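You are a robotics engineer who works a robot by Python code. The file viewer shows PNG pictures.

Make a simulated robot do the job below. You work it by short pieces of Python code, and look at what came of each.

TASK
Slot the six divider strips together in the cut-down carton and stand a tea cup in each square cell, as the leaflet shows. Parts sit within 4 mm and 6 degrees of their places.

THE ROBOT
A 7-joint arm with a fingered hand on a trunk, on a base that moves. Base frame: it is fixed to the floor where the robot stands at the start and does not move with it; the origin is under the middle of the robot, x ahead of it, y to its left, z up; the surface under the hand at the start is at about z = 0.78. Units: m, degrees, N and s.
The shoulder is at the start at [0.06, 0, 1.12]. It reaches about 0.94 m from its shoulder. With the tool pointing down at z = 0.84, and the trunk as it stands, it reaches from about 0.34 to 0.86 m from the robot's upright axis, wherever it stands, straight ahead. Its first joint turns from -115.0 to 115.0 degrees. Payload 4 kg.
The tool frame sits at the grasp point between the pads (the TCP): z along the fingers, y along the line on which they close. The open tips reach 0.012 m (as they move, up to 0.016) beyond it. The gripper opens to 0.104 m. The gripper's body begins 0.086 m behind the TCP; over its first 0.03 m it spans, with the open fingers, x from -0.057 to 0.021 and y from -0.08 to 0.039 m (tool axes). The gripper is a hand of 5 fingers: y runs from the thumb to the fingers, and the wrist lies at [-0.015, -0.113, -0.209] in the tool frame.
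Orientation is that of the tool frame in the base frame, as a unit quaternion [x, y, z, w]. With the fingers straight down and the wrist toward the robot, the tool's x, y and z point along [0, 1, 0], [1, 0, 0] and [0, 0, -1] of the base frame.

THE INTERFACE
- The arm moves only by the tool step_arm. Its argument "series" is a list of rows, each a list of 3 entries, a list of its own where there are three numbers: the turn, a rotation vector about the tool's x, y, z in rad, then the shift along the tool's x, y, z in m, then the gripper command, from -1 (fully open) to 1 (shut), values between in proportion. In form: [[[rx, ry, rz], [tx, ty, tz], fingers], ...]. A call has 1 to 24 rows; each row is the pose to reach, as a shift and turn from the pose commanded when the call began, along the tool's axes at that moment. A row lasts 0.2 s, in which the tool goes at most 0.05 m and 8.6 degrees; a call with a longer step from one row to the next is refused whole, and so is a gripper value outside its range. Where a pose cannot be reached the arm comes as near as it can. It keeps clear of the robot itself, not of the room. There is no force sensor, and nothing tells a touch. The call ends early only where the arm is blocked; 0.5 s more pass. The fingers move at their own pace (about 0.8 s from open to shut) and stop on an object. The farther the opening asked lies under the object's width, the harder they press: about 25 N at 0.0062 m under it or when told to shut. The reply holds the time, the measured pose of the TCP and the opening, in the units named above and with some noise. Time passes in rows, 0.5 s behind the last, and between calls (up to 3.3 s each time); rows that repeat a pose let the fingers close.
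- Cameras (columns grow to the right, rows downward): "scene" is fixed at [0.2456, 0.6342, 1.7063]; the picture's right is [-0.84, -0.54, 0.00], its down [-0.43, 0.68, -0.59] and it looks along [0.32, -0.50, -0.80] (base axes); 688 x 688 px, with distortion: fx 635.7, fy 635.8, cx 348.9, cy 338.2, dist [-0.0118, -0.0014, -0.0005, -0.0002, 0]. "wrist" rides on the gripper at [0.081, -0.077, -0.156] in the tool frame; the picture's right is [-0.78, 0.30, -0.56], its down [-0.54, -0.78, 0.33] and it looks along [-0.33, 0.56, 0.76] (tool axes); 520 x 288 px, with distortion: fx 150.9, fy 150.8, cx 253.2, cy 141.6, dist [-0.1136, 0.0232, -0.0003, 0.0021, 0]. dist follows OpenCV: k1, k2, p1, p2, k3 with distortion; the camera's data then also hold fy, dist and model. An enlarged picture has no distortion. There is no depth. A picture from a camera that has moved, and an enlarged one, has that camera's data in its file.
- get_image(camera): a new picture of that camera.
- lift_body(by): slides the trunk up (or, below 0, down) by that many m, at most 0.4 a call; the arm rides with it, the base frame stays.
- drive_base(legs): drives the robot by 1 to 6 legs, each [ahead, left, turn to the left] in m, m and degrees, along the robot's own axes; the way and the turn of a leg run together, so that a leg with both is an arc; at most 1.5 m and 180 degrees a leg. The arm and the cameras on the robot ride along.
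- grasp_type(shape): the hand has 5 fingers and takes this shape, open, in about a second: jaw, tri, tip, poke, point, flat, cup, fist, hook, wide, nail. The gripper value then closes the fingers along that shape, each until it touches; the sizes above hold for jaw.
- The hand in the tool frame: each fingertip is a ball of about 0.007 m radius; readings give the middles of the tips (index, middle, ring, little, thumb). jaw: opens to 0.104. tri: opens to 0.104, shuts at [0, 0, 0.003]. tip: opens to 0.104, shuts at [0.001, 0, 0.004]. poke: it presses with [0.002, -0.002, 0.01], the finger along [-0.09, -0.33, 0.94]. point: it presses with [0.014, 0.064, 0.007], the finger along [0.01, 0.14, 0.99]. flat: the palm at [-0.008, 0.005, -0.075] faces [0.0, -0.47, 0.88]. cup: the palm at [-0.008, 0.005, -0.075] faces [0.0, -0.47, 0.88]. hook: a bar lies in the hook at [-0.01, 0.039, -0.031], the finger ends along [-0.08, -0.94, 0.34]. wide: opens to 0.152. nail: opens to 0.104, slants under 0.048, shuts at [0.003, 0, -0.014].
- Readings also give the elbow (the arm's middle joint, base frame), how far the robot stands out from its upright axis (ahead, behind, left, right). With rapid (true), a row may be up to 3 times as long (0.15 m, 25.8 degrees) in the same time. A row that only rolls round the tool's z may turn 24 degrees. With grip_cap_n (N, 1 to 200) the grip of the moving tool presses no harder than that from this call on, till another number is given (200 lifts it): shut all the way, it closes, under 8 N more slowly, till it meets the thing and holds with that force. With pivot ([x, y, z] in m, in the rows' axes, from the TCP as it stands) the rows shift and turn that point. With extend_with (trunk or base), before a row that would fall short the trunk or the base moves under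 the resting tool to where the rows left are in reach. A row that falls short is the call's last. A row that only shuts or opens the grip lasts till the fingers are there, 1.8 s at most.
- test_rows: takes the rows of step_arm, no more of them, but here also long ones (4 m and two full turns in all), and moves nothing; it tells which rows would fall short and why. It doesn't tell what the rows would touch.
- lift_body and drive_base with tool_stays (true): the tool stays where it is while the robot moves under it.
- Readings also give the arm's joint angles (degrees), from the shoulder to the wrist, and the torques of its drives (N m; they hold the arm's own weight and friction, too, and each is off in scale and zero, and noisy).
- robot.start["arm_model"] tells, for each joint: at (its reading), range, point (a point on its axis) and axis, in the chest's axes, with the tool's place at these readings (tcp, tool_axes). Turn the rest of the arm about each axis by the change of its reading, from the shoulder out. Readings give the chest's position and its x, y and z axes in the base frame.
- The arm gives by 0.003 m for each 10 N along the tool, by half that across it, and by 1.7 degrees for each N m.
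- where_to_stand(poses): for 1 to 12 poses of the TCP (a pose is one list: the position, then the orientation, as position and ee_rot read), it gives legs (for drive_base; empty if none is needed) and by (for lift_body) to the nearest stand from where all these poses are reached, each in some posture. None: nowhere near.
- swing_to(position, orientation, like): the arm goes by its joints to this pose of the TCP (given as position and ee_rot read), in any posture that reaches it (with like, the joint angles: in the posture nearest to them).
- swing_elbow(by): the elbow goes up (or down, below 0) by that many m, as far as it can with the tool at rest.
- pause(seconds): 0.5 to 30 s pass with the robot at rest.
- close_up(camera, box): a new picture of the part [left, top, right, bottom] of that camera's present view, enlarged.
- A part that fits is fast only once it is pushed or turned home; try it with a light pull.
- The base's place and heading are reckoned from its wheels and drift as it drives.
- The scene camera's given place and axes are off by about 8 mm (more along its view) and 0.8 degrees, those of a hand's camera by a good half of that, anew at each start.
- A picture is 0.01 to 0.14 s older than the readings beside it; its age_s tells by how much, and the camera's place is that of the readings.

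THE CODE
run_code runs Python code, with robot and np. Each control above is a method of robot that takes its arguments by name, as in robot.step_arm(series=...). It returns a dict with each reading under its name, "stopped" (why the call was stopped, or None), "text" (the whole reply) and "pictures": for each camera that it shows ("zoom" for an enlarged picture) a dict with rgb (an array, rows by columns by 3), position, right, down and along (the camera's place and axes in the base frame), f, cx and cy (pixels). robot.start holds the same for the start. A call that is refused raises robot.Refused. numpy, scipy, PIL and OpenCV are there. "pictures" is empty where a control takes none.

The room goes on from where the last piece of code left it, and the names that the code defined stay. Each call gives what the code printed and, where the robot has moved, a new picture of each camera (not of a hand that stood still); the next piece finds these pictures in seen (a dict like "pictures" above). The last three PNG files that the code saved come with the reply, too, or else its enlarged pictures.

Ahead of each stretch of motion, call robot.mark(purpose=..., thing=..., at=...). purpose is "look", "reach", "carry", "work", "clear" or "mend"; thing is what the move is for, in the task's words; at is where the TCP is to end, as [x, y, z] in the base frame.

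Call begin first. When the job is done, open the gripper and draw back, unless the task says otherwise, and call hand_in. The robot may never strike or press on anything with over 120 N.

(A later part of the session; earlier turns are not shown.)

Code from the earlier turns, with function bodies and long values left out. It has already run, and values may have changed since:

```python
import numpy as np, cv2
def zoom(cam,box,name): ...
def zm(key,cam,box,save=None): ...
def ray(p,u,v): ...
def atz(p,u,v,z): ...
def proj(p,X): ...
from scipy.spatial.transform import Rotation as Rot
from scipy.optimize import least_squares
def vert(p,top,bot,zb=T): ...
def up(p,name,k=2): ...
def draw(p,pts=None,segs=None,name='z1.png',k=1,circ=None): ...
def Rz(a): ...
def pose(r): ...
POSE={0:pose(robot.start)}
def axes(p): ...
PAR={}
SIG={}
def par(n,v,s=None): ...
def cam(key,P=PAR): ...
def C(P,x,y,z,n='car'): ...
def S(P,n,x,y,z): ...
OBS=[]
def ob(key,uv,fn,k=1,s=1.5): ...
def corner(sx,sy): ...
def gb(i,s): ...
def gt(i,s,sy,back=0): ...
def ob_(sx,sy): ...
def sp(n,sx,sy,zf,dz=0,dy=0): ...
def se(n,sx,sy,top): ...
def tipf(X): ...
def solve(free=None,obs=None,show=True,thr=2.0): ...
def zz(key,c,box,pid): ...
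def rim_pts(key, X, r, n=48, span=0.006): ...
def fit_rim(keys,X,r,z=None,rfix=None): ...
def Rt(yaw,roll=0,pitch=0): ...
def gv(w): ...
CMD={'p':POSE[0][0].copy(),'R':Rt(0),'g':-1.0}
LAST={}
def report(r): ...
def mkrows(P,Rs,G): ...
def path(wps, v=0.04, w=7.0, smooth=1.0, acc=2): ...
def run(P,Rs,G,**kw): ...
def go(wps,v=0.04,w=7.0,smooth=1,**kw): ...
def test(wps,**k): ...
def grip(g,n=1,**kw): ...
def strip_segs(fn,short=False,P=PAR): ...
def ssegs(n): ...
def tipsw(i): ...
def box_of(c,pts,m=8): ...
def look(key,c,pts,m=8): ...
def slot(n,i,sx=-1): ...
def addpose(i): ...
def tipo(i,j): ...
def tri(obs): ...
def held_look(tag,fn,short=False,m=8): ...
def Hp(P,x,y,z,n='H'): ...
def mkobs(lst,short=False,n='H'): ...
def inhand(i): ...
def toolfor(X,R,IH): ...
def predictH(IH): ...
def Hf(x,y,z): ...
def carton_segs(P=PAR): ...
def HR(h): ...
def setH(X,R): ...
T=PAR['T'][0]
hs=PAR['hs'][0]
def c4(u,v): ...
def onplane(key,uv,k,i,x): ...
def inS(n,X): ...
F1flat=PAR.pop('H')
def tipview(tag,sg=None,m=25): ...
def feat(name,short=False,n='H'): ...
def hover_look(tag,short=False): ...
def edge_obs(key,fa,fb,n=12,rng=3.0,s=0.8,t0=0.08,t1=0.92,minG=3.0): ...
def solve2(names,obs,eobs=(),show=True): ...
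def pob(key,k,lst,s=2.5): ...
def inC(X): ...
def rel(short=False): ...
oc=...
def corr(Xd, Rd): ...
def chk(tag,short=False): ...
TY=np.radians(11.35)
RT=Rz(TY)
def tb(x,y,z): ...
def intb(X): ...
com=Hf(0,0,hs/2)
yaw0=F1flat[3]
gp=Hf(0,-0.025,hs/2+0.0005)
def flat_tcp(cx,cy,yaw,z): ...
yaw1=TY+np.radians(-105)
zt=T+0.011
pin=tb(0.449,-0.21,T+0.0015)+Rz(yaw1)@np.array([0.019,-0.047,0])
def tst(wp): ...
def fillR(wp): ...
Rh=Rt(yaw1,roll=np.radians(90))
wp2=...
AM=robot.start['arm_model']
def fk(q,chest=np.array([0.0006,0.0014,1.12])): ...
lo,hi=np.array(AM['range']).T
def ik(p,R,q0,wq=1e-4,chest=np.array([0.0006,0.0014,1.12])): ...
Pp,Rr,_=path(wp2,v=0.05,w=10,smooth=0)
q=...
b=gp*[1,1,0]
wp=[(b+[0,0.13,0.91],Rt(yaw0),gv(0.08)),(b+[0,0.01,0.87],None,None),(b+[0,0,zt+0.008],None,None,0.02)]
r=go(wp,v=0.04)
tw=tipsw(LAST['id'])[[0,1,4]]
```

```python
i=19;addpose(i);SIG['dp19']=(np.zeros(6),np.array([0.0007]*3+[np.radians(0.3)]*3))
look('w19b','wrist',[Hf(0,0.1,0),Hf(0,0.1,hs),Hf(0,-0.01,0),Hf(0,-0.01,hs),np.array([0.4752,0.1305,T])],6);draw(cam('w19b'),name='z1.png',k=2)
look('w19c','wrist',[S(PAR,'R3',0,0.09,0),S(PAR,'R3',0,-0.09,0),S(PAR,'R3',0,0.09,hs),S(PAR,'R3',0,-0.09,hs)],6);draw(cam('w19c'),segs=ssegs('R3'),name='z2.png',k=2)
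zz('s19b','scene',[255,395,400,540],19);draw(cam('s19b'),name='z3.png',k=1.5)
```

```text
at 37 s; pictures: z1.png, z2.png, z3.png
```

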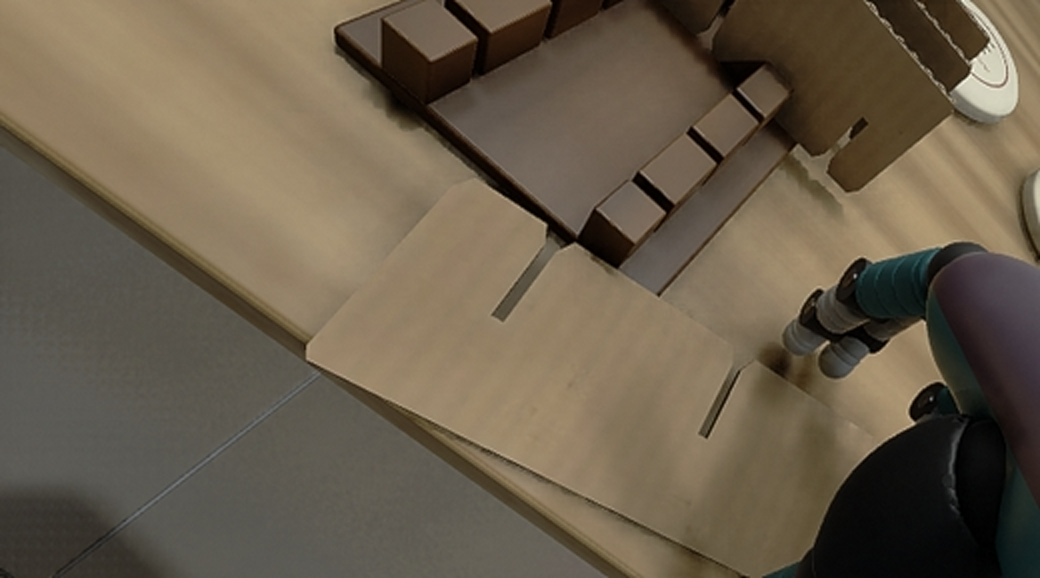

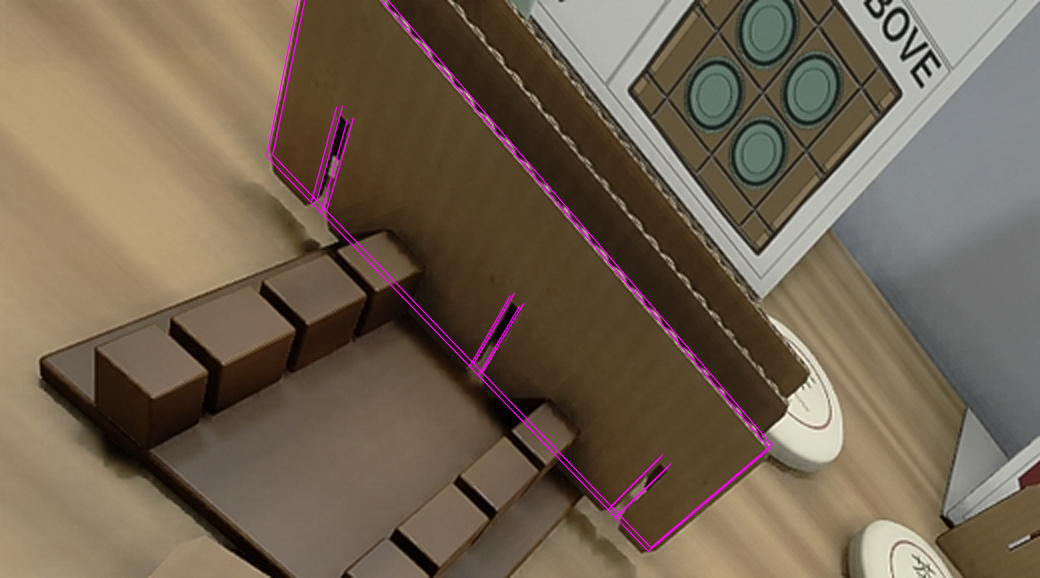

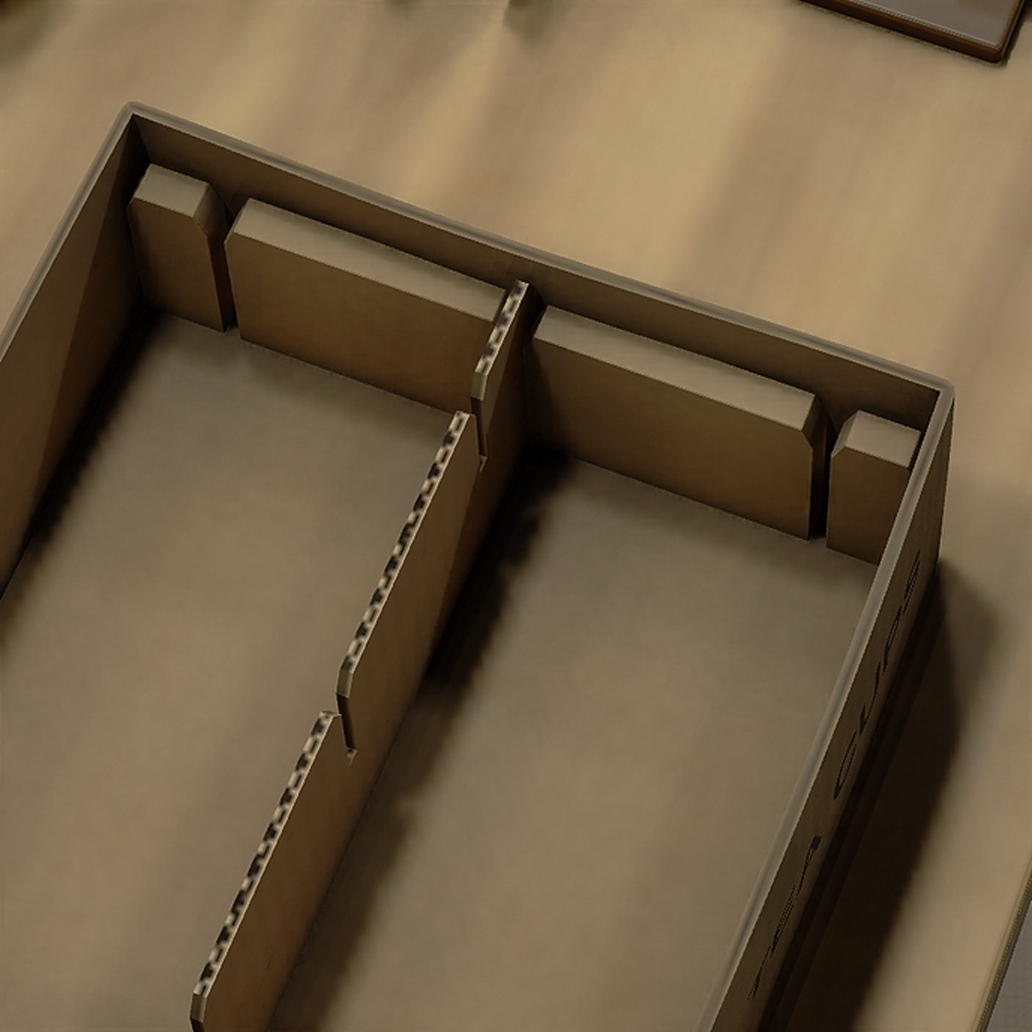

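```python
par('FF',F1flat,[0.1]*3+[1,1,1]);addpose(7);addpose(11)
oFF=mkobs([('s5b',1.5,{'s-1':(525.5,317),'s0':(481.5,623),'t-':(365,161),'e-':(402,156)}),
 ('s7c',1.5,{'s-1':(459,264),'s0':(422,519),'s+1':(383,794),'t-':(326,134),'e-':(356,130),'t+':(202,873),'e+':(230,889),'b+':(522,952),'c+':(506,956)}),
 ('w5c',2,{'s+1':(457,369),'s0':(584,348),'s-1':(690,330),'t+':(400,247),'e+':(393,271)}),
 ('w7c',2,{'s+1':(294,302),'s0':(630,310),'s-1':(885,316),'t+':(212,71),'e+':(181,109),'t-':(987,158),'e-':(994,183),'c+':(28,518),'b+':(35,551)}),
 ('w19b',2,{'s+1':(497,319),'s0':(703,436),'t+':(474,179),'e+':(452,185),'c+':(306,345),'b+':(308,361)}),
 ('w19a',2,{'s+1':(328,133),'s0':(577,275),'b+':(98,183)}),('s19a',1.3,{'s-1':(468,327),'s0':(431,586),'s+1':(391,862)})],n='FF')
par('sd2',0.032)
def slot2(n,i): return lambda P:S(P,n,-P['t'][0]/2,i*P['pitch'][0],P['sd2'][0])
o19=pob('w19c',2,[((345,118),slot2('R3',1)),((516,306),slot2('R3',0)),((662,465),slot2('R3',-1)),((770,452),se('R3',-1,-1,0))])
o7=pob('w7a',2,[((357,244),slot('R4',1)),((673,416),slot('R4',0)),((204,96),se('R4',-1,1,0)),((456,124),slot2('R3',1)),((734,294),slot2('R3',0))])+pob('s7b',1.3,[((378,762),slot('R4',0)),((143,675),slot2('R3',0))])
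o7+=pob('s7b',1.3,[((351,415),lambda P:tipo(7,0)(P))],5)+pob('w7b',2,[((552,207),tipo(7,0))],6)
o19+=pob('s19a',1.3,[((217,462),tipo(19,0)),((673,497),tipo(19,4))],4)+pob('w19a',2,[((691,156),tipo(19,0)),((736,185),tipo(19,1)),((601,482),tipo(19,4))],4)
# drop the old bottom-corner picks, which ignored the small chamfer
keep=[o for k,o in enumerate(OBS) if not(o[0] in('rA','w1','w2','sA','f2') and abs(o[2](PAR)[2]-T-(PAR['rz'][0] if o[2](PAR)[2]>T+0.004 else 0))<0.0005)]
print(len(OBS),len(keep))
ALL=keep+oFF+o19+o7+oc
Hs=PAR.pop('H')
solve2([n for n in PAR],ALL)
for y in(0.1015,0,-0.1015): print(Hp(PAR,0.0014,y,0,'FF'),Hp(PAR,0.0014,y,PAR['hs'][0],'FF'))
```

```text
148 137
sc_t [ 0.0001 -0.0032  0.012 ] +- [0.0018 0.0018 0.0021]
sc_r [ 0.0065 -0.0018  0.0004] +- [0.0018 0.0018 0.0018]
wc_t [-0.0009  0.0044 -0.0039] +- [0.0007 0.0007 0.001 ]
wc_r [ 0.0032 -0.004   0.0038] +- [0.0026 0.0021 0.0022]
T [0.7815] +- [0.0011]
car [0.5    0.3674 0.1985] +- [0.0008 0.0007 0.0019]
cdim [0.0925 0.1029 0.0781] +- [0.0003 0.0002 0.001 ]
fz [0.0052] +- [0.0008]
wall [0.0025] +- [0.0004]
pitch [0.0711] +- [0.0002]
g [0.0043] +- [0.0002]
ch [0.0027] +- [0.0001]
dl [0.0088] +- [0.0002]
hl [0.0585] +- [0.0008]
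L1 [0.2039] +- [0.0005]
L2 [0.1831] +- [0.0005]
hs [0.0656] +- [0.0004]
t [0.0027] +- [0.0002]
rz [0.0077] +- [0.0006]
R1 [ 0.6637  0.1077  0.1952 -0.0037] +- [0.002  0.0009 0.0035 0.0301]
R2 [ 0.6322  0.1014  0.1961 -0.0029] +- [0.002  0.0008 0.0034 0.03  ]
R3 [ 0.602   0.0931  0.1975 -0.003 ] +- [0.0009 0.0007 0.0032 0.0121]
R4 [ 0.5699  0.0888  0.1982 -0.0059] +- [0.0007 0.0007 0.0026 0.009 ]
F1 [ 0.4898 -0.0149  0.2737  0.0125] +- [0.0009 0.0007 0.0033 0.0127]
c1 [0.0034 0.0059] +- [0.0002 0.0003]
c2 [0.0021 0.0032] +- [0.0003 0.0003]
F2 [ 0.9064 -0.2011  0.1941 -0.0001] +- [0.0014 0.0016 0.0051 0.002 ]
sd [0.0323] +- [0.0003]
dp0 [-0.     -0.0001 -0.0003 -0.0003  0.0003 -0.0019] +- [0.0004 0.0004 0.0005 0.002  0.0021 0.0019]
dp2 [-0.0001 -0.     -0.      0.001   0.0001 -0.0014] +- [0.0004 0.0004 0.0004 0.0022 0.0023 0.0021]
dp5 [ 0.      0.0001  0.     -0.0005 -0.0007  0.0006] +- [0.0005 0.0004 0.0004 0.0019 0.0026 0.0017]
dp12 [-0.0013  0.0004  0.     -0.      0.002   0.001 ] +- [0.0007 0.0006 0.0006 0.0037 0.0045 0.0023]
dp19 [ 0.      0.0007 -0.0001  0.0002  0.004  -0.0014] +- [0.0005 0.0006 0.0006 0.0041 0.0059 0.0032]
FF [ 0.4532 -0.0422  0.7819  0.371  -0.0024  1.4451] +- [0.0007 0.0008 0.0012 0.0024 0.0033 0.0098]
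dp7 [ 0.0003 -0.0005  0.0003 -0.0008 -0.0006  0.0018] +- [0.0004 0.0004 0.0005 0.0023 0.0024 0.002 ]
dp11 [0. 0. 0. 0. 0. 0.] +- [0.0005 0.0005 0.0005 0.0026 0.0026 0.0026]
sd2 [0.0323] +- [0.0007]
rms pts 0.7032820833248004 edges 0 0
   1 cB [545. 226.] [-5.5668  3.7414]
   3 cD [373. 495.] [ 0.8307 -6.145 ]
   103 w2c [371.25 255.25] [-1.4553  5.517 ]
[0.4166 0.0525 0.7802] [0.4772 0.0761 0.7885]
[ 0.4534 -0.0421  0.7805] [ 0.514  -0.0185  0.7887]
[ 0.4902 -0.1367  0.7807] [ 0.5508 -0.1131  0.789 ]
at 37 s; pictures: none, as the robot has not moved
```

```python
T=PAR['T'][0]=0.7812;hs=PAR['hs'][0];Rcar=Rz(PAR['car'][2]);ex,ey=Rcar[:,0],Rcar[:,1]
PAR['H']=PAR['FF'].copy();SIG['H']=(PAR['H'].copy(),np.array([0.05]*3+[0.5]*3))
c=Hf(0,-0.025,hs/2+0.0012);p=POSE[LAST['id']][0]
d=np.r_[(c-p)[:2],-0.0103];print(d)
r=go([(CMD['p']+d,None,gv(0.074),0.005)])
r=grip(gv(0.061),1,grip_cap_n=3)
tw=tipsw(LAST['id'])[[0,1,4]]
print([HR(PAR['H']).T@(t-PAR['H'][:3]) for t in tw],tw[:,2]-T)
look('s21a','scene',list(tw),25);draw(cam('s21a'),name='z1.png',k=1.3)
look('w21a','wrist',list(tw)+[Hf(0,0.03,0),Hf(0,0.03,hs)],10);draw(cam('w21a'),segs=strip_segs(Hf),name='z2.png',k=2)
```

```text
[ 0.0014 -0.0014 -0.0103]
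id 20 t 38.2 pos [ 0.4943 -0.0535  0.7919] err mm [-0.4709  0.079  -0.0447] rot err [ 0.1592  0.0298 -0.1434] gap 0.0772 stopped None
 tips [[0.0089, 0.0444, 0.0041], [-0.0091, 0.0448, 0.0041], [-0.0242, -0.0073, -0.0568], [-0.0371, -0.0089, -0.0623], [0.0, -0.0445, 0.0037]] 
 q [48.6, 58.5, 34.5, 116.3, -5.0, -12.5, -50.9] tq [0.46, -15.78, 4.43, -0.89, -0.15, -0.47, -0.04]
id 21 t 39.8 pos [ 0.4941 -0.0533  0.7919] err mm [-0.6709  0.279  -0.0447] rot err [ 0.1592  0.0298 -0.1434] gap 0.0625 stopped None
 tips [[0.0093, 0.0372, 0.004], [-0.0088, 0.037, 0.0034], [-0.0248, -0.0066, -0.0598], [-0.0372, -0.0067, -0.0656], [0.0002, -0.0387, 0.0035]] 
 q [48.6, 58.5, 34.5, 116.4, -5.0, -12.5, -50.9] tq [0.62, -15.99, 3.77, -1.28, -0.09, -0.24, -0.05]
[array([ 0.0029, -0.016 ,  0.0715]), array([ 0.0024, -0.0341,  0.0713]), array([-0.007 , -0.0249, -0.0038])] [0.0067 0.0073 0.0072]
at 40 s; pictures: scene, wrist, z1.png, z2.png
```

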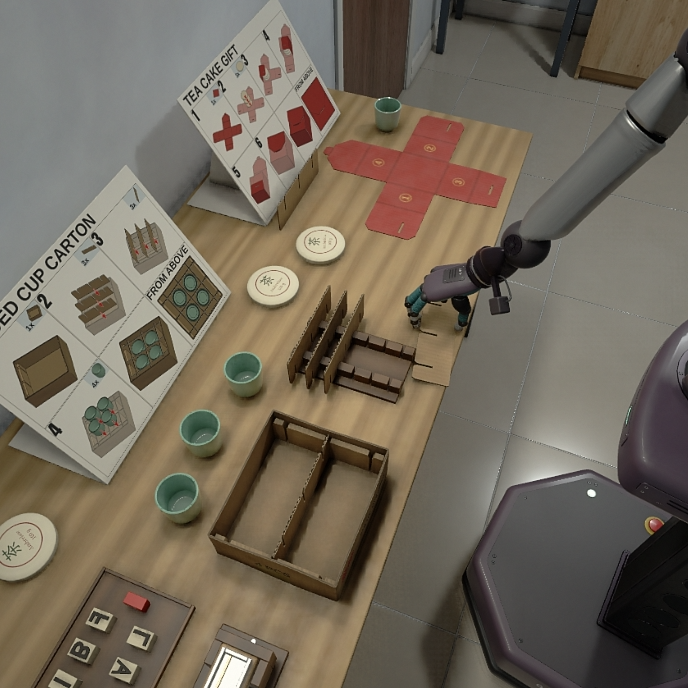

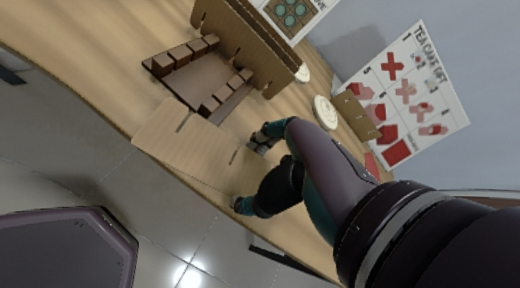

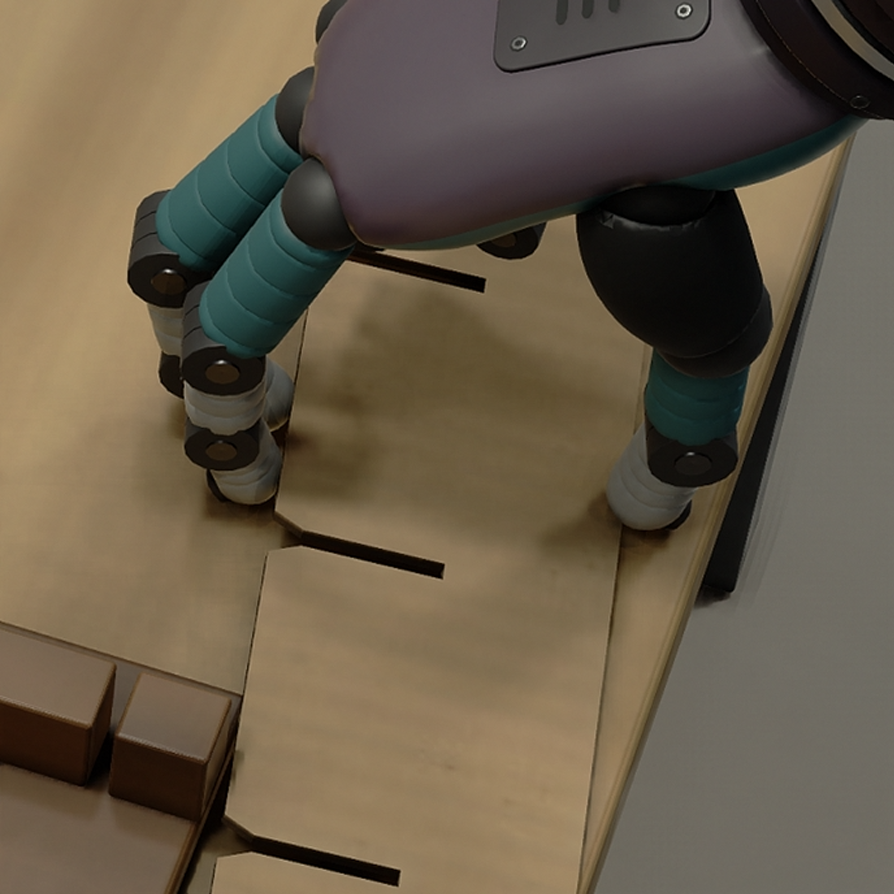

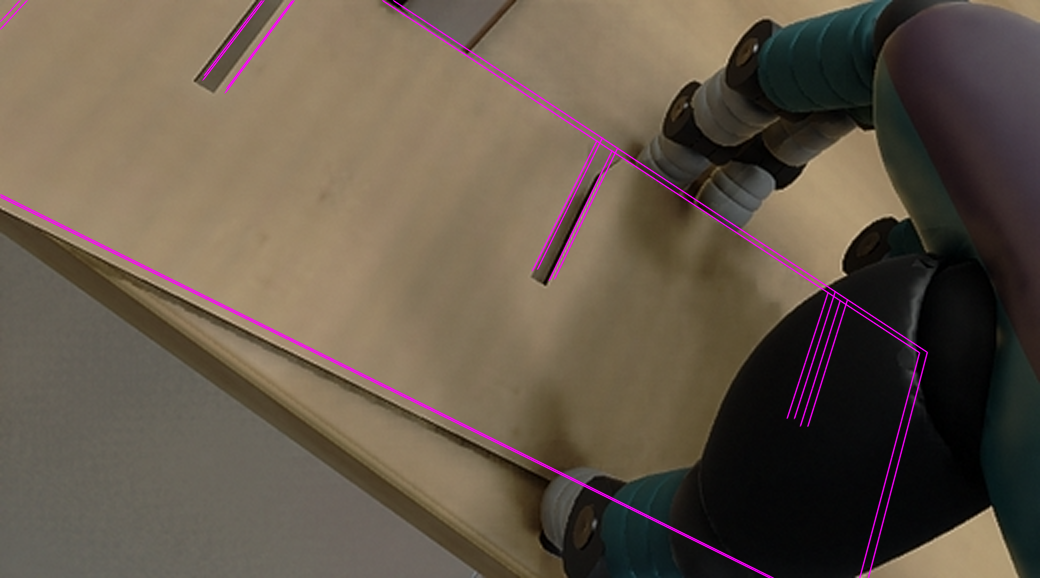

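```python
robot.mark(purpose='mend',thing='fallen divider strip: slide it clear of the rack and turn it',at=flat_tcp(0.449,-0.21,yaw1,CMD['p'][2]).tolist())
IHf=inhand(21);zc=CMD['p'][2]
dirn=-Rz(yaw0)[:,1]
r=go([(CMD['p']+dirn*0.075,None,None,0.013)])
predictH(IHf)
def flatlook(tag):
    tw=tipsw(LAST['id'])[[0,1,4]]
    look('s'+tag,'scene',[Hf(0,y,z) for y in(-0.1,0.1) for z in(0,hs)],14);draw(cam('s'+tag),segs=strip_segs(Hf),name='z1.png',k=1.3)
    look('w'+tag,'wrist',list(tw)+[Hf(0,0.1,0),Hf(0,0.1,hs)],10);draw(cam('w'+tag),segs=strip_segs(Hf),name='z2.png',k=2)
flatlook('22a')
```

```text
id 22 t 42.1 pos [ 0.5217 -0.124   0.7916] err mm [-0.2397 -0.5149 -0.3447] rot err [ 0.0647  0.0945 -0.1434] gap 0.0613 stopped None
 tips [[0.0092, 0.0353, 0.0039], [-0.0083, 0.0351, 0.0038], [-0.0251, -0.0065, -0.0593], [-0.0364, -0.0083, -0.0651], [0.0018, -0.0402, 0.0032]] 
 q [56.8, 62.1, 37.4, 106.5, -10.7, -1.2, -53.0] tq [0.46, -17.28, 3.95, -2.32, 0.04, -0.65, -0.08]
at 42 s; pictures: scene, wrist, z1.png, z2.png
```

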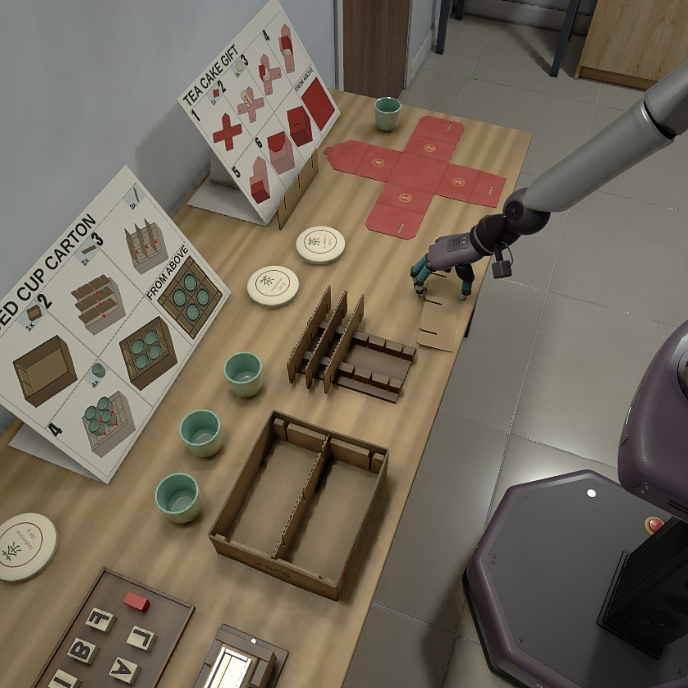

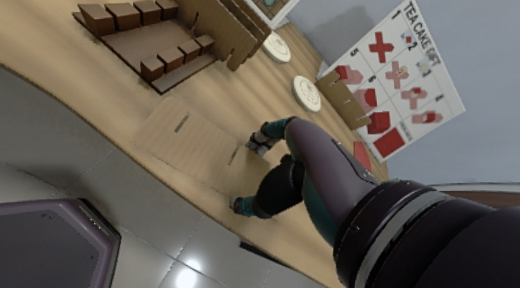

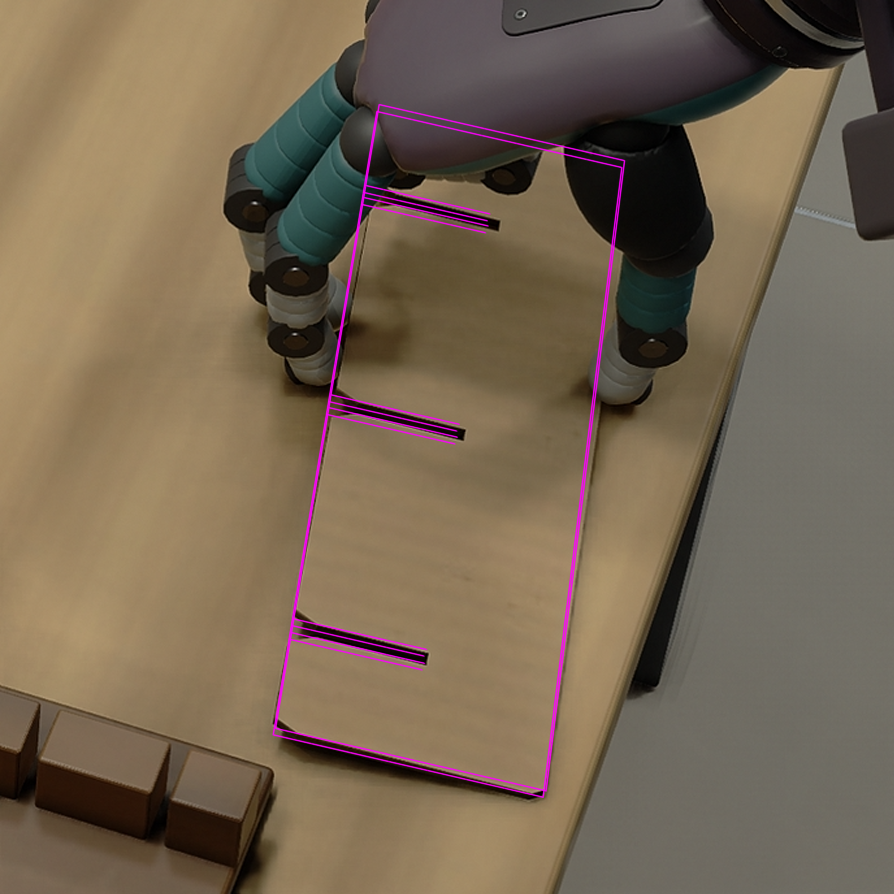

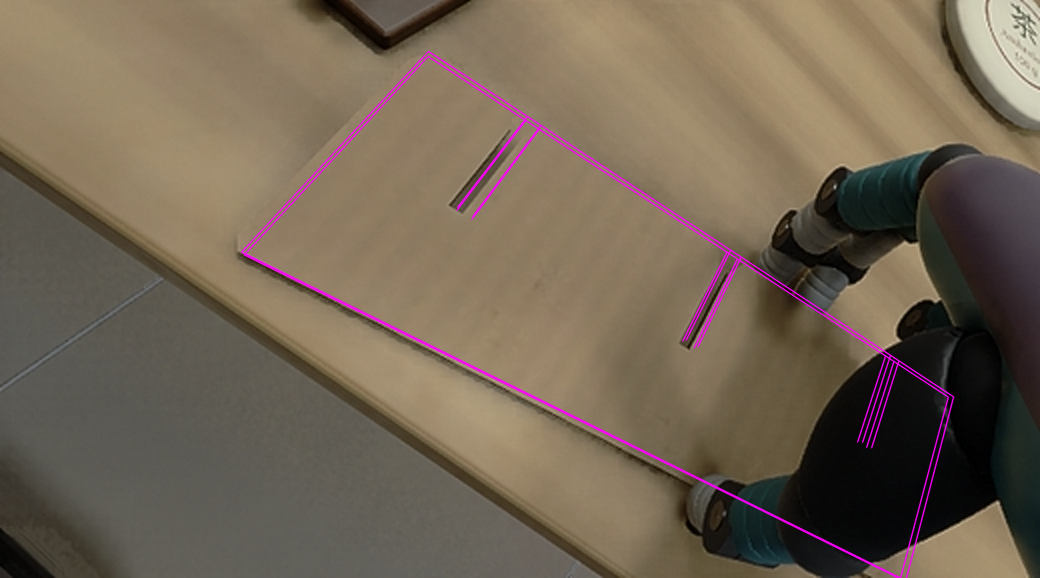

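```python
print('com now',intb(Hf(0,0,hs/2)))
c0=intb(Hf(0,0,hs/2));off=intb(CMD['p'])-c0;offl=Rz(yaw0-TY).T@off
wp=[]
for s in np.linspace(0,1,9)[1:]:
    yw=yaw0+(yaw1-yaw0)*s
    cy=c0[1]+(-0.212-c0[1])*min(1,s*4); cx=c0[0]+(0.452-c0[0])*max(0,(s-0.4)/0.6)
    P_=tb(cx,cy,0)+Rz(yw)@offl;P_[2]=zc;wp.append((P_,Rt(yw),None))
Pp,Rr,Gg=path(wp,v=0.015,w=5.6);print(len(Pp))
r=run(Pp,Rr,Gg)
predictH(IHf);print('com',intb(Hf(0,0,hs/2)))
flatlook('23a')
```

```text
com now [ 0.4813 -0.1997  0.7857]
23
id 23 t 47.1 pos [ 0.4592 -0.1186  0.7921] err mm [-0.7987  0.6483  0.1553] rot err [-0.0109 -0.3434  0.2133] gap 0.061 stopped None
 tips [[0.0093, 0.0372, 0.004], [-0.0094, 0.0371, 0.0041], [-0.0251, -0.0068, -0.0565], [-0.0361, -0.008, -0.0631], [-0.0011, -0.0373, 0.0025]] 
 q [20.5, 55.7, 23.4, 109.1, 98.9, -57.0, -21.9] tq [-0.31, -16.48, 2.17, -2.02, -0.05, -0.6, 0.01]
com [ 0.4517 -0.2116  0.7863]
at 47 s; pictures: scene, wrist, z1.png, z2.png
```

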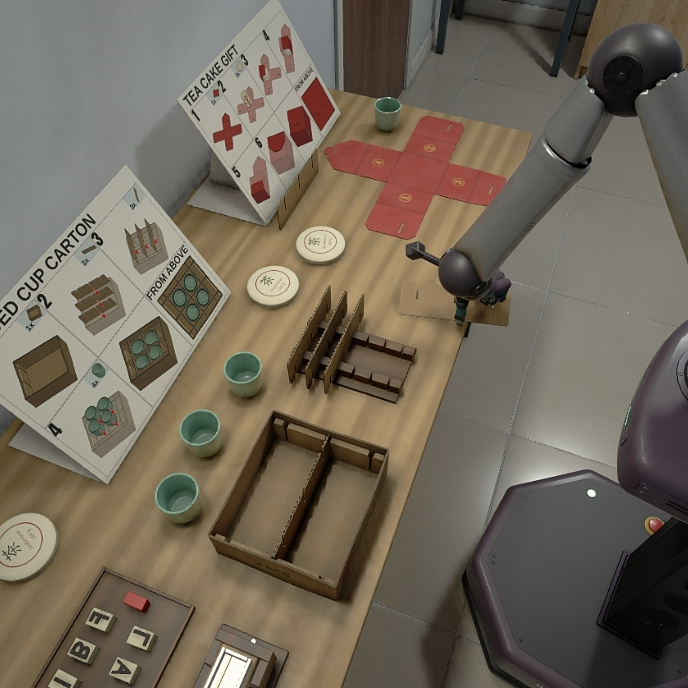

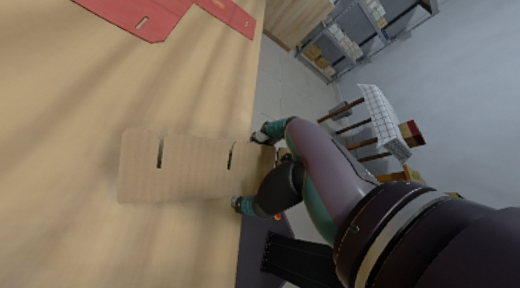

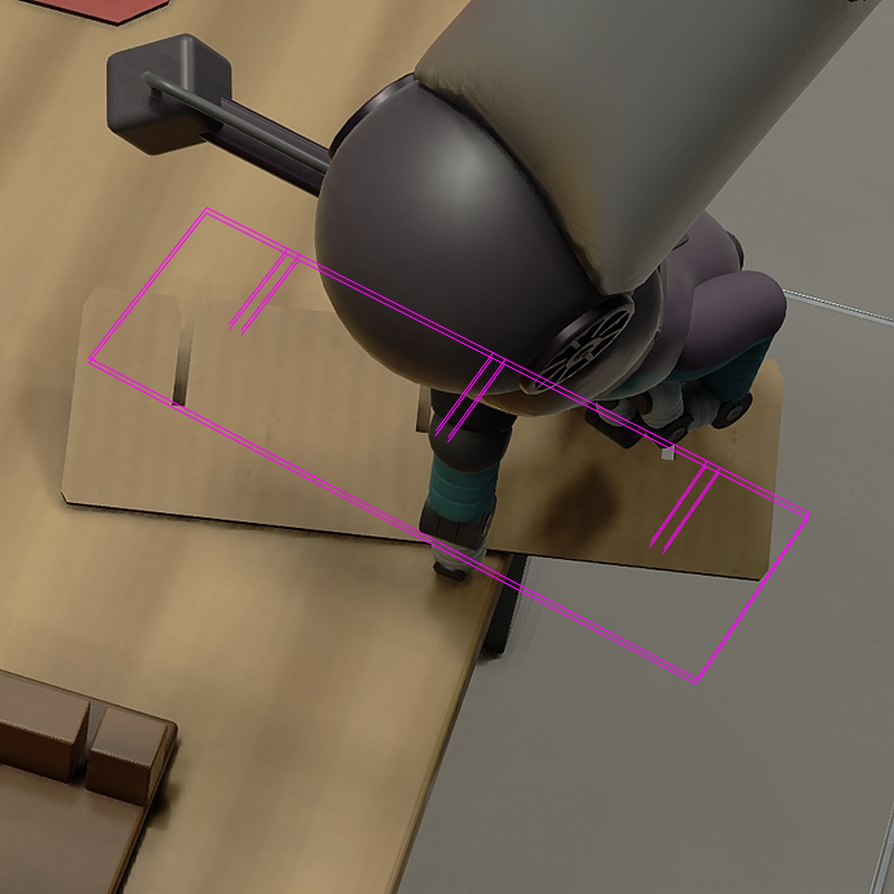

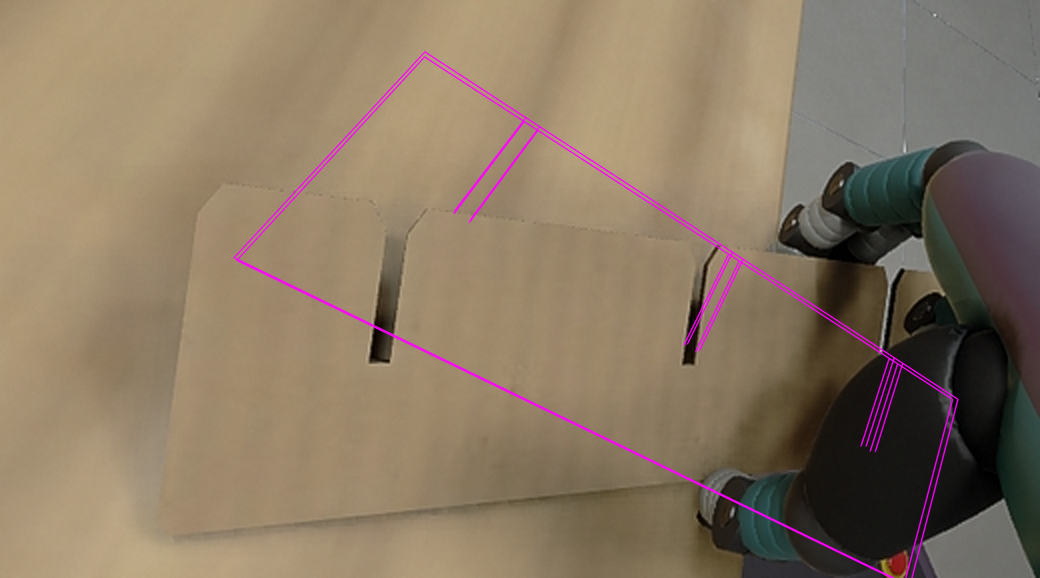

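```python
par('H',PAR['H'],[0.1]*3+[1,1,1]);PAR['H'][3]+=0.4
o=mkobs([('w23a',2,{'s+1':(379,363),'s0':(688,365),'t+':(223,183),'e+':(198,213),'b+':(172,537,4),'s-1':(886,349,4)}),('s23a',1.3,{'s+1':(178,405),'b+':(67,502),'c+':(61,491),'b-':(762,578),'c-':(768,570),'t+':(97,288,4),'e+':(84,304,4),'s-1':(667,459,4),'e-':(783,376,4)})])
solve2(['H'],o);print(np.degrees(PAR['H'][3:]))
for y in(0.1015,0,-0.1015): print(intb(Hf(0.0014,y,0)),intb(Hf(0.0014,y,hs)))
print('com',intb(Hf(0,0,hs/2)))
tw=tipsw(LAST['id'])[[0,1,4]]
print([HR(PAR['H']).T@(t-PAR['H'][:3]) for t in tw],[intb(t) for t in tw])
print('edge',intb(atz(cam('s23a'),500/1.3,560/1.3,T)),intb(atz(cam('s23a'),395/1.3,885/1.3,T)),intb(atz(cam('w23a'),401,5,T)))
look('w23b','wrist',list(tw),18);draw(cam('w23b'),name='z2.png',k=2)
draw(cam('s23a'),segs=strip_segs(Hf),name='z1.png',k=1.3)
```

```text
H [ 0.4758 -0.0833  0.781  -1.1517 -0.0029  1.13  ] +- [0.0003 0.0007 0.0012 0.0088 0.0126 0.035 ]
rms pts 1.0262992668489037 edges 0 0
   5 w23a [442.75 174.25] [-3.0279  8.9132]
[-65.9864  -0.1661  64.7418]
[ 0.5492 -0.1536  0.7795] [ 0.5623 -0.2115  0.8075]
[ 0.4502 -0.1758  0.7798] [ 0.4633 -0.2337  0.8078]
[ 0.3512 -0.1981  0.7801] [ 0.3643 -0.256   0.8081]
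com [ 0.4566 -0.2042  0.795 ]
[array([ 0.0205, -0.0384,  0.0598]), array([ 0.017 , -0.055 ,  0.0518]), array([-0.0111, -0.0133, -0.0036])] [array([ 0.4264, -0.245 ,  0.7881]), array([ 0.4083, -0.2401,  0.7879]), array([ 0.4353, -0.1703,  0.7896])]
edge [ 0.424  -0.177   0.7812] [ 0.4219 -0.0582  0.7812] [ 0.4233 -0.3738  0.7812]
at 47 s; pictures: z2.png, z1.png
```

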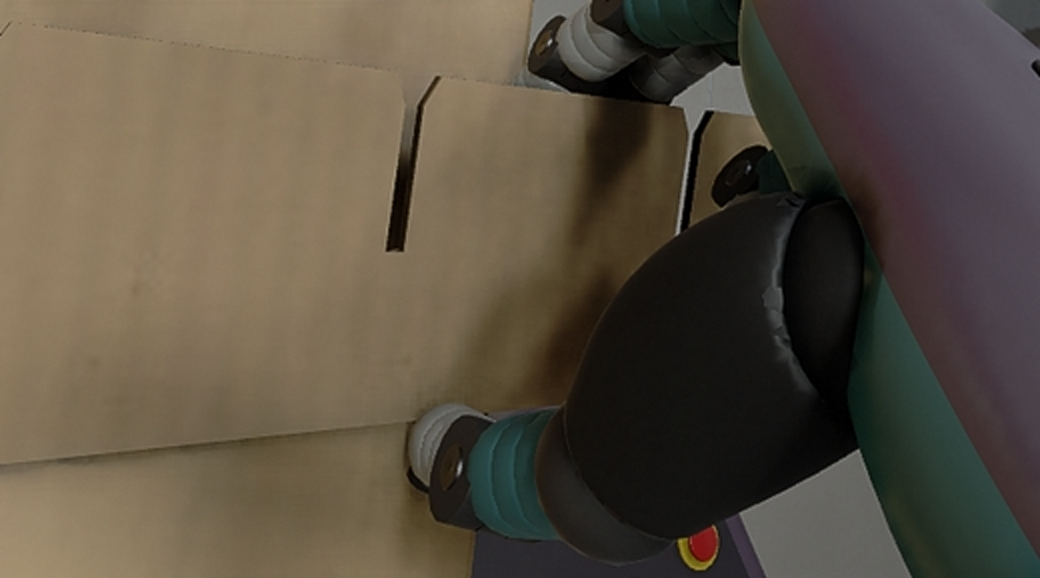

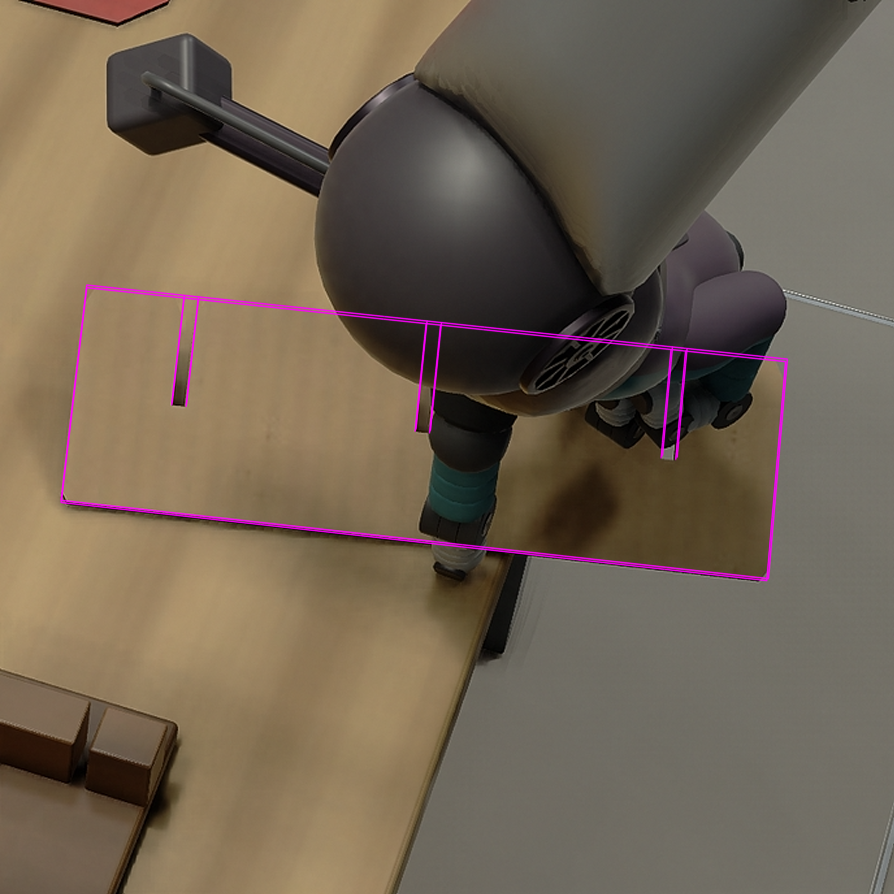

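```python
ty=CMD['R'][:,1];p0=CMD['p'].copy()
r=run([p0,p0+ty*0.002,p0+ty*0.006,p0+ty*0.01,p0+ty*0.011+[0,0,0.002],p0+ty*0.011+[0,0,0.015],p0+ty*0.02+[0,0,0.04],p0+ty*0.03+[0,0,0.06]],[CMD['R']]*8,[gv(0.075),gv(0.09),-1,-1,-1,-1,-1,-1])
PAR['H'][5]=np.pi/2;PAR['H'][2]=T+0.0014
flatlook('24a')
```

```text
id 24 t 49.7 pos [ 0.4577 -0.1463  0.8503] err mm [-0.3889  2.8875 -1.6447] rot err [-0.0073 -0.229   0.0988] gap 0.103 stopped None
 tips [[0.0091, 0.0568, 0.0039], [-0.009, 0.0586, 0.0039], [-0.0245, -0.0066, -0.0556], [-0.0362, -0.0079, -0.0616], [-0.0003, -0.0589, 0.0016]] 
 q [26.0, 46.1, 25.3, 111.7, 103.7, -57.2, -31.5] tq [0.51, -17.08, 2.07, -3.33, -0.22, -0.79, -0.07]
at 50 s; pictures: scene, wrist, z1.png, z2.png
```

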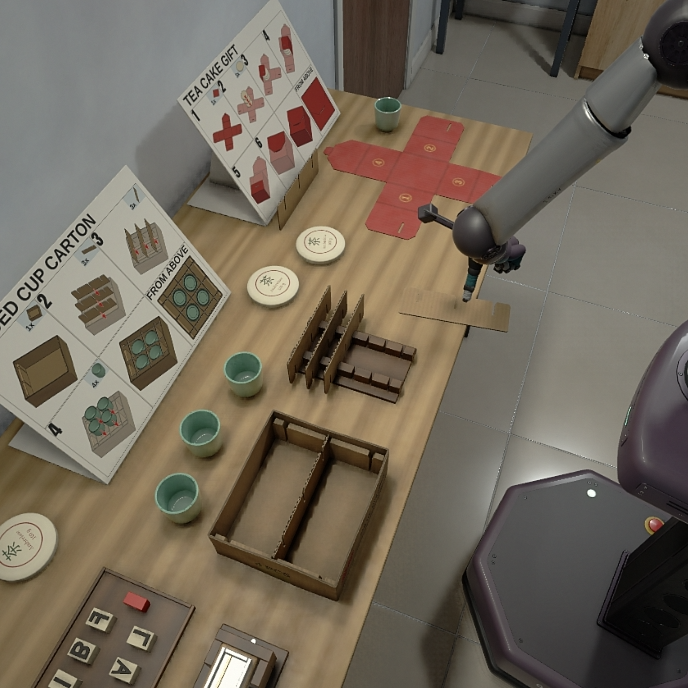

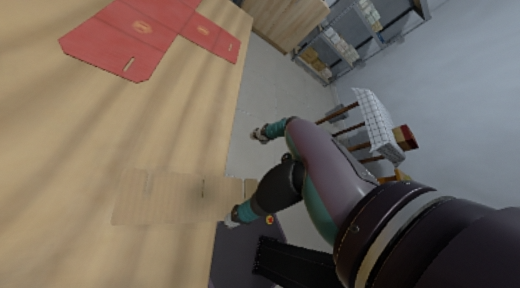

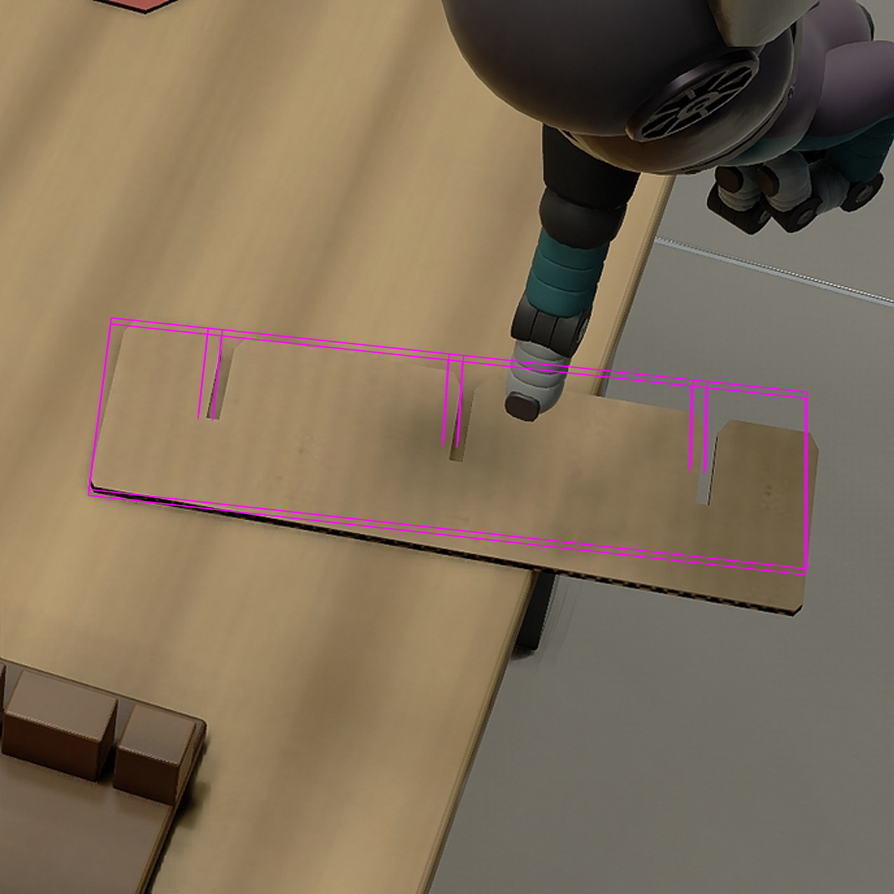

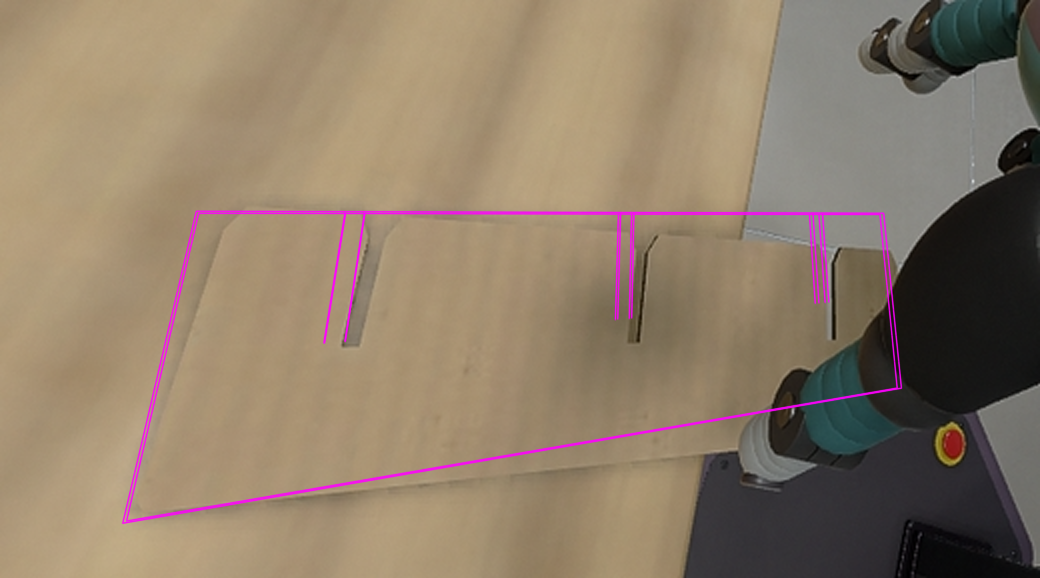

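```python
addpose(24);SIG['dp24']=(np.zeros(6),np.array([0.002]*3+[np.radians(0.3)]*3))
par('H',PAR['H'],[0.1,0.1,0.001,1,0.003,0.003]);SIG['H'][0][4]=0
o=mkobs([('w24a',2,{'s+1':(350,347),'s0':(633,343),'s-1':(831,340),'e+':(221,233),'t-':(890,250)}),('s24a',1.3,{'s+1':(213,419),'s0':(456,461),'s-1':(703,504),'b+':(96,487),'b-':(795,610),'c-':(803,602),'t-':(810,432),'e-':(819,449)})])
solve2(['H','dp24'],o);print(np.degrees(PAR['H'][3:]))
print('com',intb(Hf(0,0,hs/2)))
print('edge',intb(atz(cam('s24a'),530/1.3,575/1.3,T)),intb(atz(cam('s24a'),604/1.3,395/1.3,T)),intb(atz(cam('s24a'),672/1.3,178/1.3,T)))
for ys in(-0.05,-0.056,-0.085): print(ys,intb(Hf(0,ys,hs-0.017)))
FF2=PAR['H'].copy()
```

```text
H [ 0.4735 -0.0768  0.7823 -1.2306  0.0001  1.5707] +- [0.0004 0.0007 0.0009 0.0038 0.0028 0.0029]
dp24 [ 0.0009  0.0003  0.0003  0.0003 -0.0005 -0.0005] +- [0.0006 0.0009 0.0012 0.0051 0.005  0.0041]
rms pts 0.2613457998325803 edges 0 0
[-70.5076   0.0045  89.9938]
com [ 0.4538 -0.2009  0.7824]
edge [ 0.4231 -0.1697  0.7812] [ 0.42   -0.2418  0.7812] [ 0.422  -0.333   0.7812]
-0.05 [ 0.4065 -0.2237  0.7823]
-0.056 [ 0.4006 -0.2245  0.7823]
-0.085 [ 0.3718 -0.2286  0.7823]
at 50 s; pictures: none, as the robot has not moved
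```

```python
yh=TY+np.radians(-100);Rh=Rt(yh,roll=np.radians(90));zh=Rh[:,2]
tipc=Hf(0,-0.054,hs-0.018)
pin=tipc-Rh@np.array([0.0007,-0.0012,0.0038]);print(pin,intb(pin))
robot.mark(purpose='mend',thing='fallen divider strip: pinch its slotted edge where it overhangs',at=pin.tolist())
r=robot.grasp_type(shape='tip');CMD['g']=-1.0;report(r)
pre=pin-zh*0.04
wp=[(pre-zh*0.02+[0,0,0.075],Rt(yh,roll=np.radians(45)),gv(0.06)),(pre-zh*0.015+[0,0,0.05],Rt(yh,roll=np.radians(85)),gv(0.035)),(pre,Rh,None,0.02)]
print(test(wp));r=go(wp,v=0.03,w=7)
tw=tipsw(LAST['id'])[[0,4]]
look('s26a','scene',list(tw)+[Hf(0,y,z) for y in(-0.1,0.0) for z in(0,hs)],14);draw(cam('s26a'),circ=[(t,0.007) for t in tw],name='z1.png',k=1.3)
look('w26a','wrist',list(tw)+[Hf(0,y,z) for y in(-0.1,0.0) for z in(0,hs)],10);draw(cam('w26a'),circ=[(t,0.007) for t in tw],segs=strip_segs(Hf),name='z2.png',k=2)
```

```text
[ 0.4378 -0.1435  0.7811] [ 0.401  -0.2269  0.7811]
id 25 t 50.6 pos [ 0.4577 -0.1464  0.8504] err mm [-0.3889  2.7875 -1.5447] rot err [-0.0073 -0.229   0.0988] gap 0.1021 stopped None
 tips [[0.0001, 0.0572, 0.0027], [-0.0091, -0.0029, -0.0423], [-0.0245, -0.0066, -0.0556], [-0.0362, -0.0079, -0.0616], [-0.0003, -0.0589, 0.0016]] 
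 q [26.0, 46.1, 25.3, 111.7, 103.7, -57.3, -31.5] tq [-0.14, -16.28, 1.69, -2.93, -0.33, -0.67, -0.01]
every row is in reach
fingertips at the last pose, as now bent (base frame): [[0.438, -0.181, 0.724], [0.43, -0.227, 0.785], [0.414, -0.239, 0.788], [0.403, -0.247, 0.789], [0.438, -0.182, 0.84]]
id 26 t 54.5 pos [ 0.4374 -0.1846  0.7801] err mm [-1.3887 -1.1145 -1.0488] rot err [-0.0029  0.2431  0.0276] gap 0.035 stopped None
 tips [[-0.0001, 0.0255, 0.0041], [-0.0097, -0.0041, -0.0473], [-0.0245, -0.0066, -0.0556], [-0.0364, -0.0092, -0.0623], [0.0, -0.0252, 0.0032]] 
 q [79.6, 100.4, 64.2, 67.1, 142.1, -82.1, -118.7] tq [-0.24, -19.79, 6.65, 1.11, 0.92, -0.36, 0.0]
at 55 s; pictures: scene, wrist, z1.png, z2.png
```

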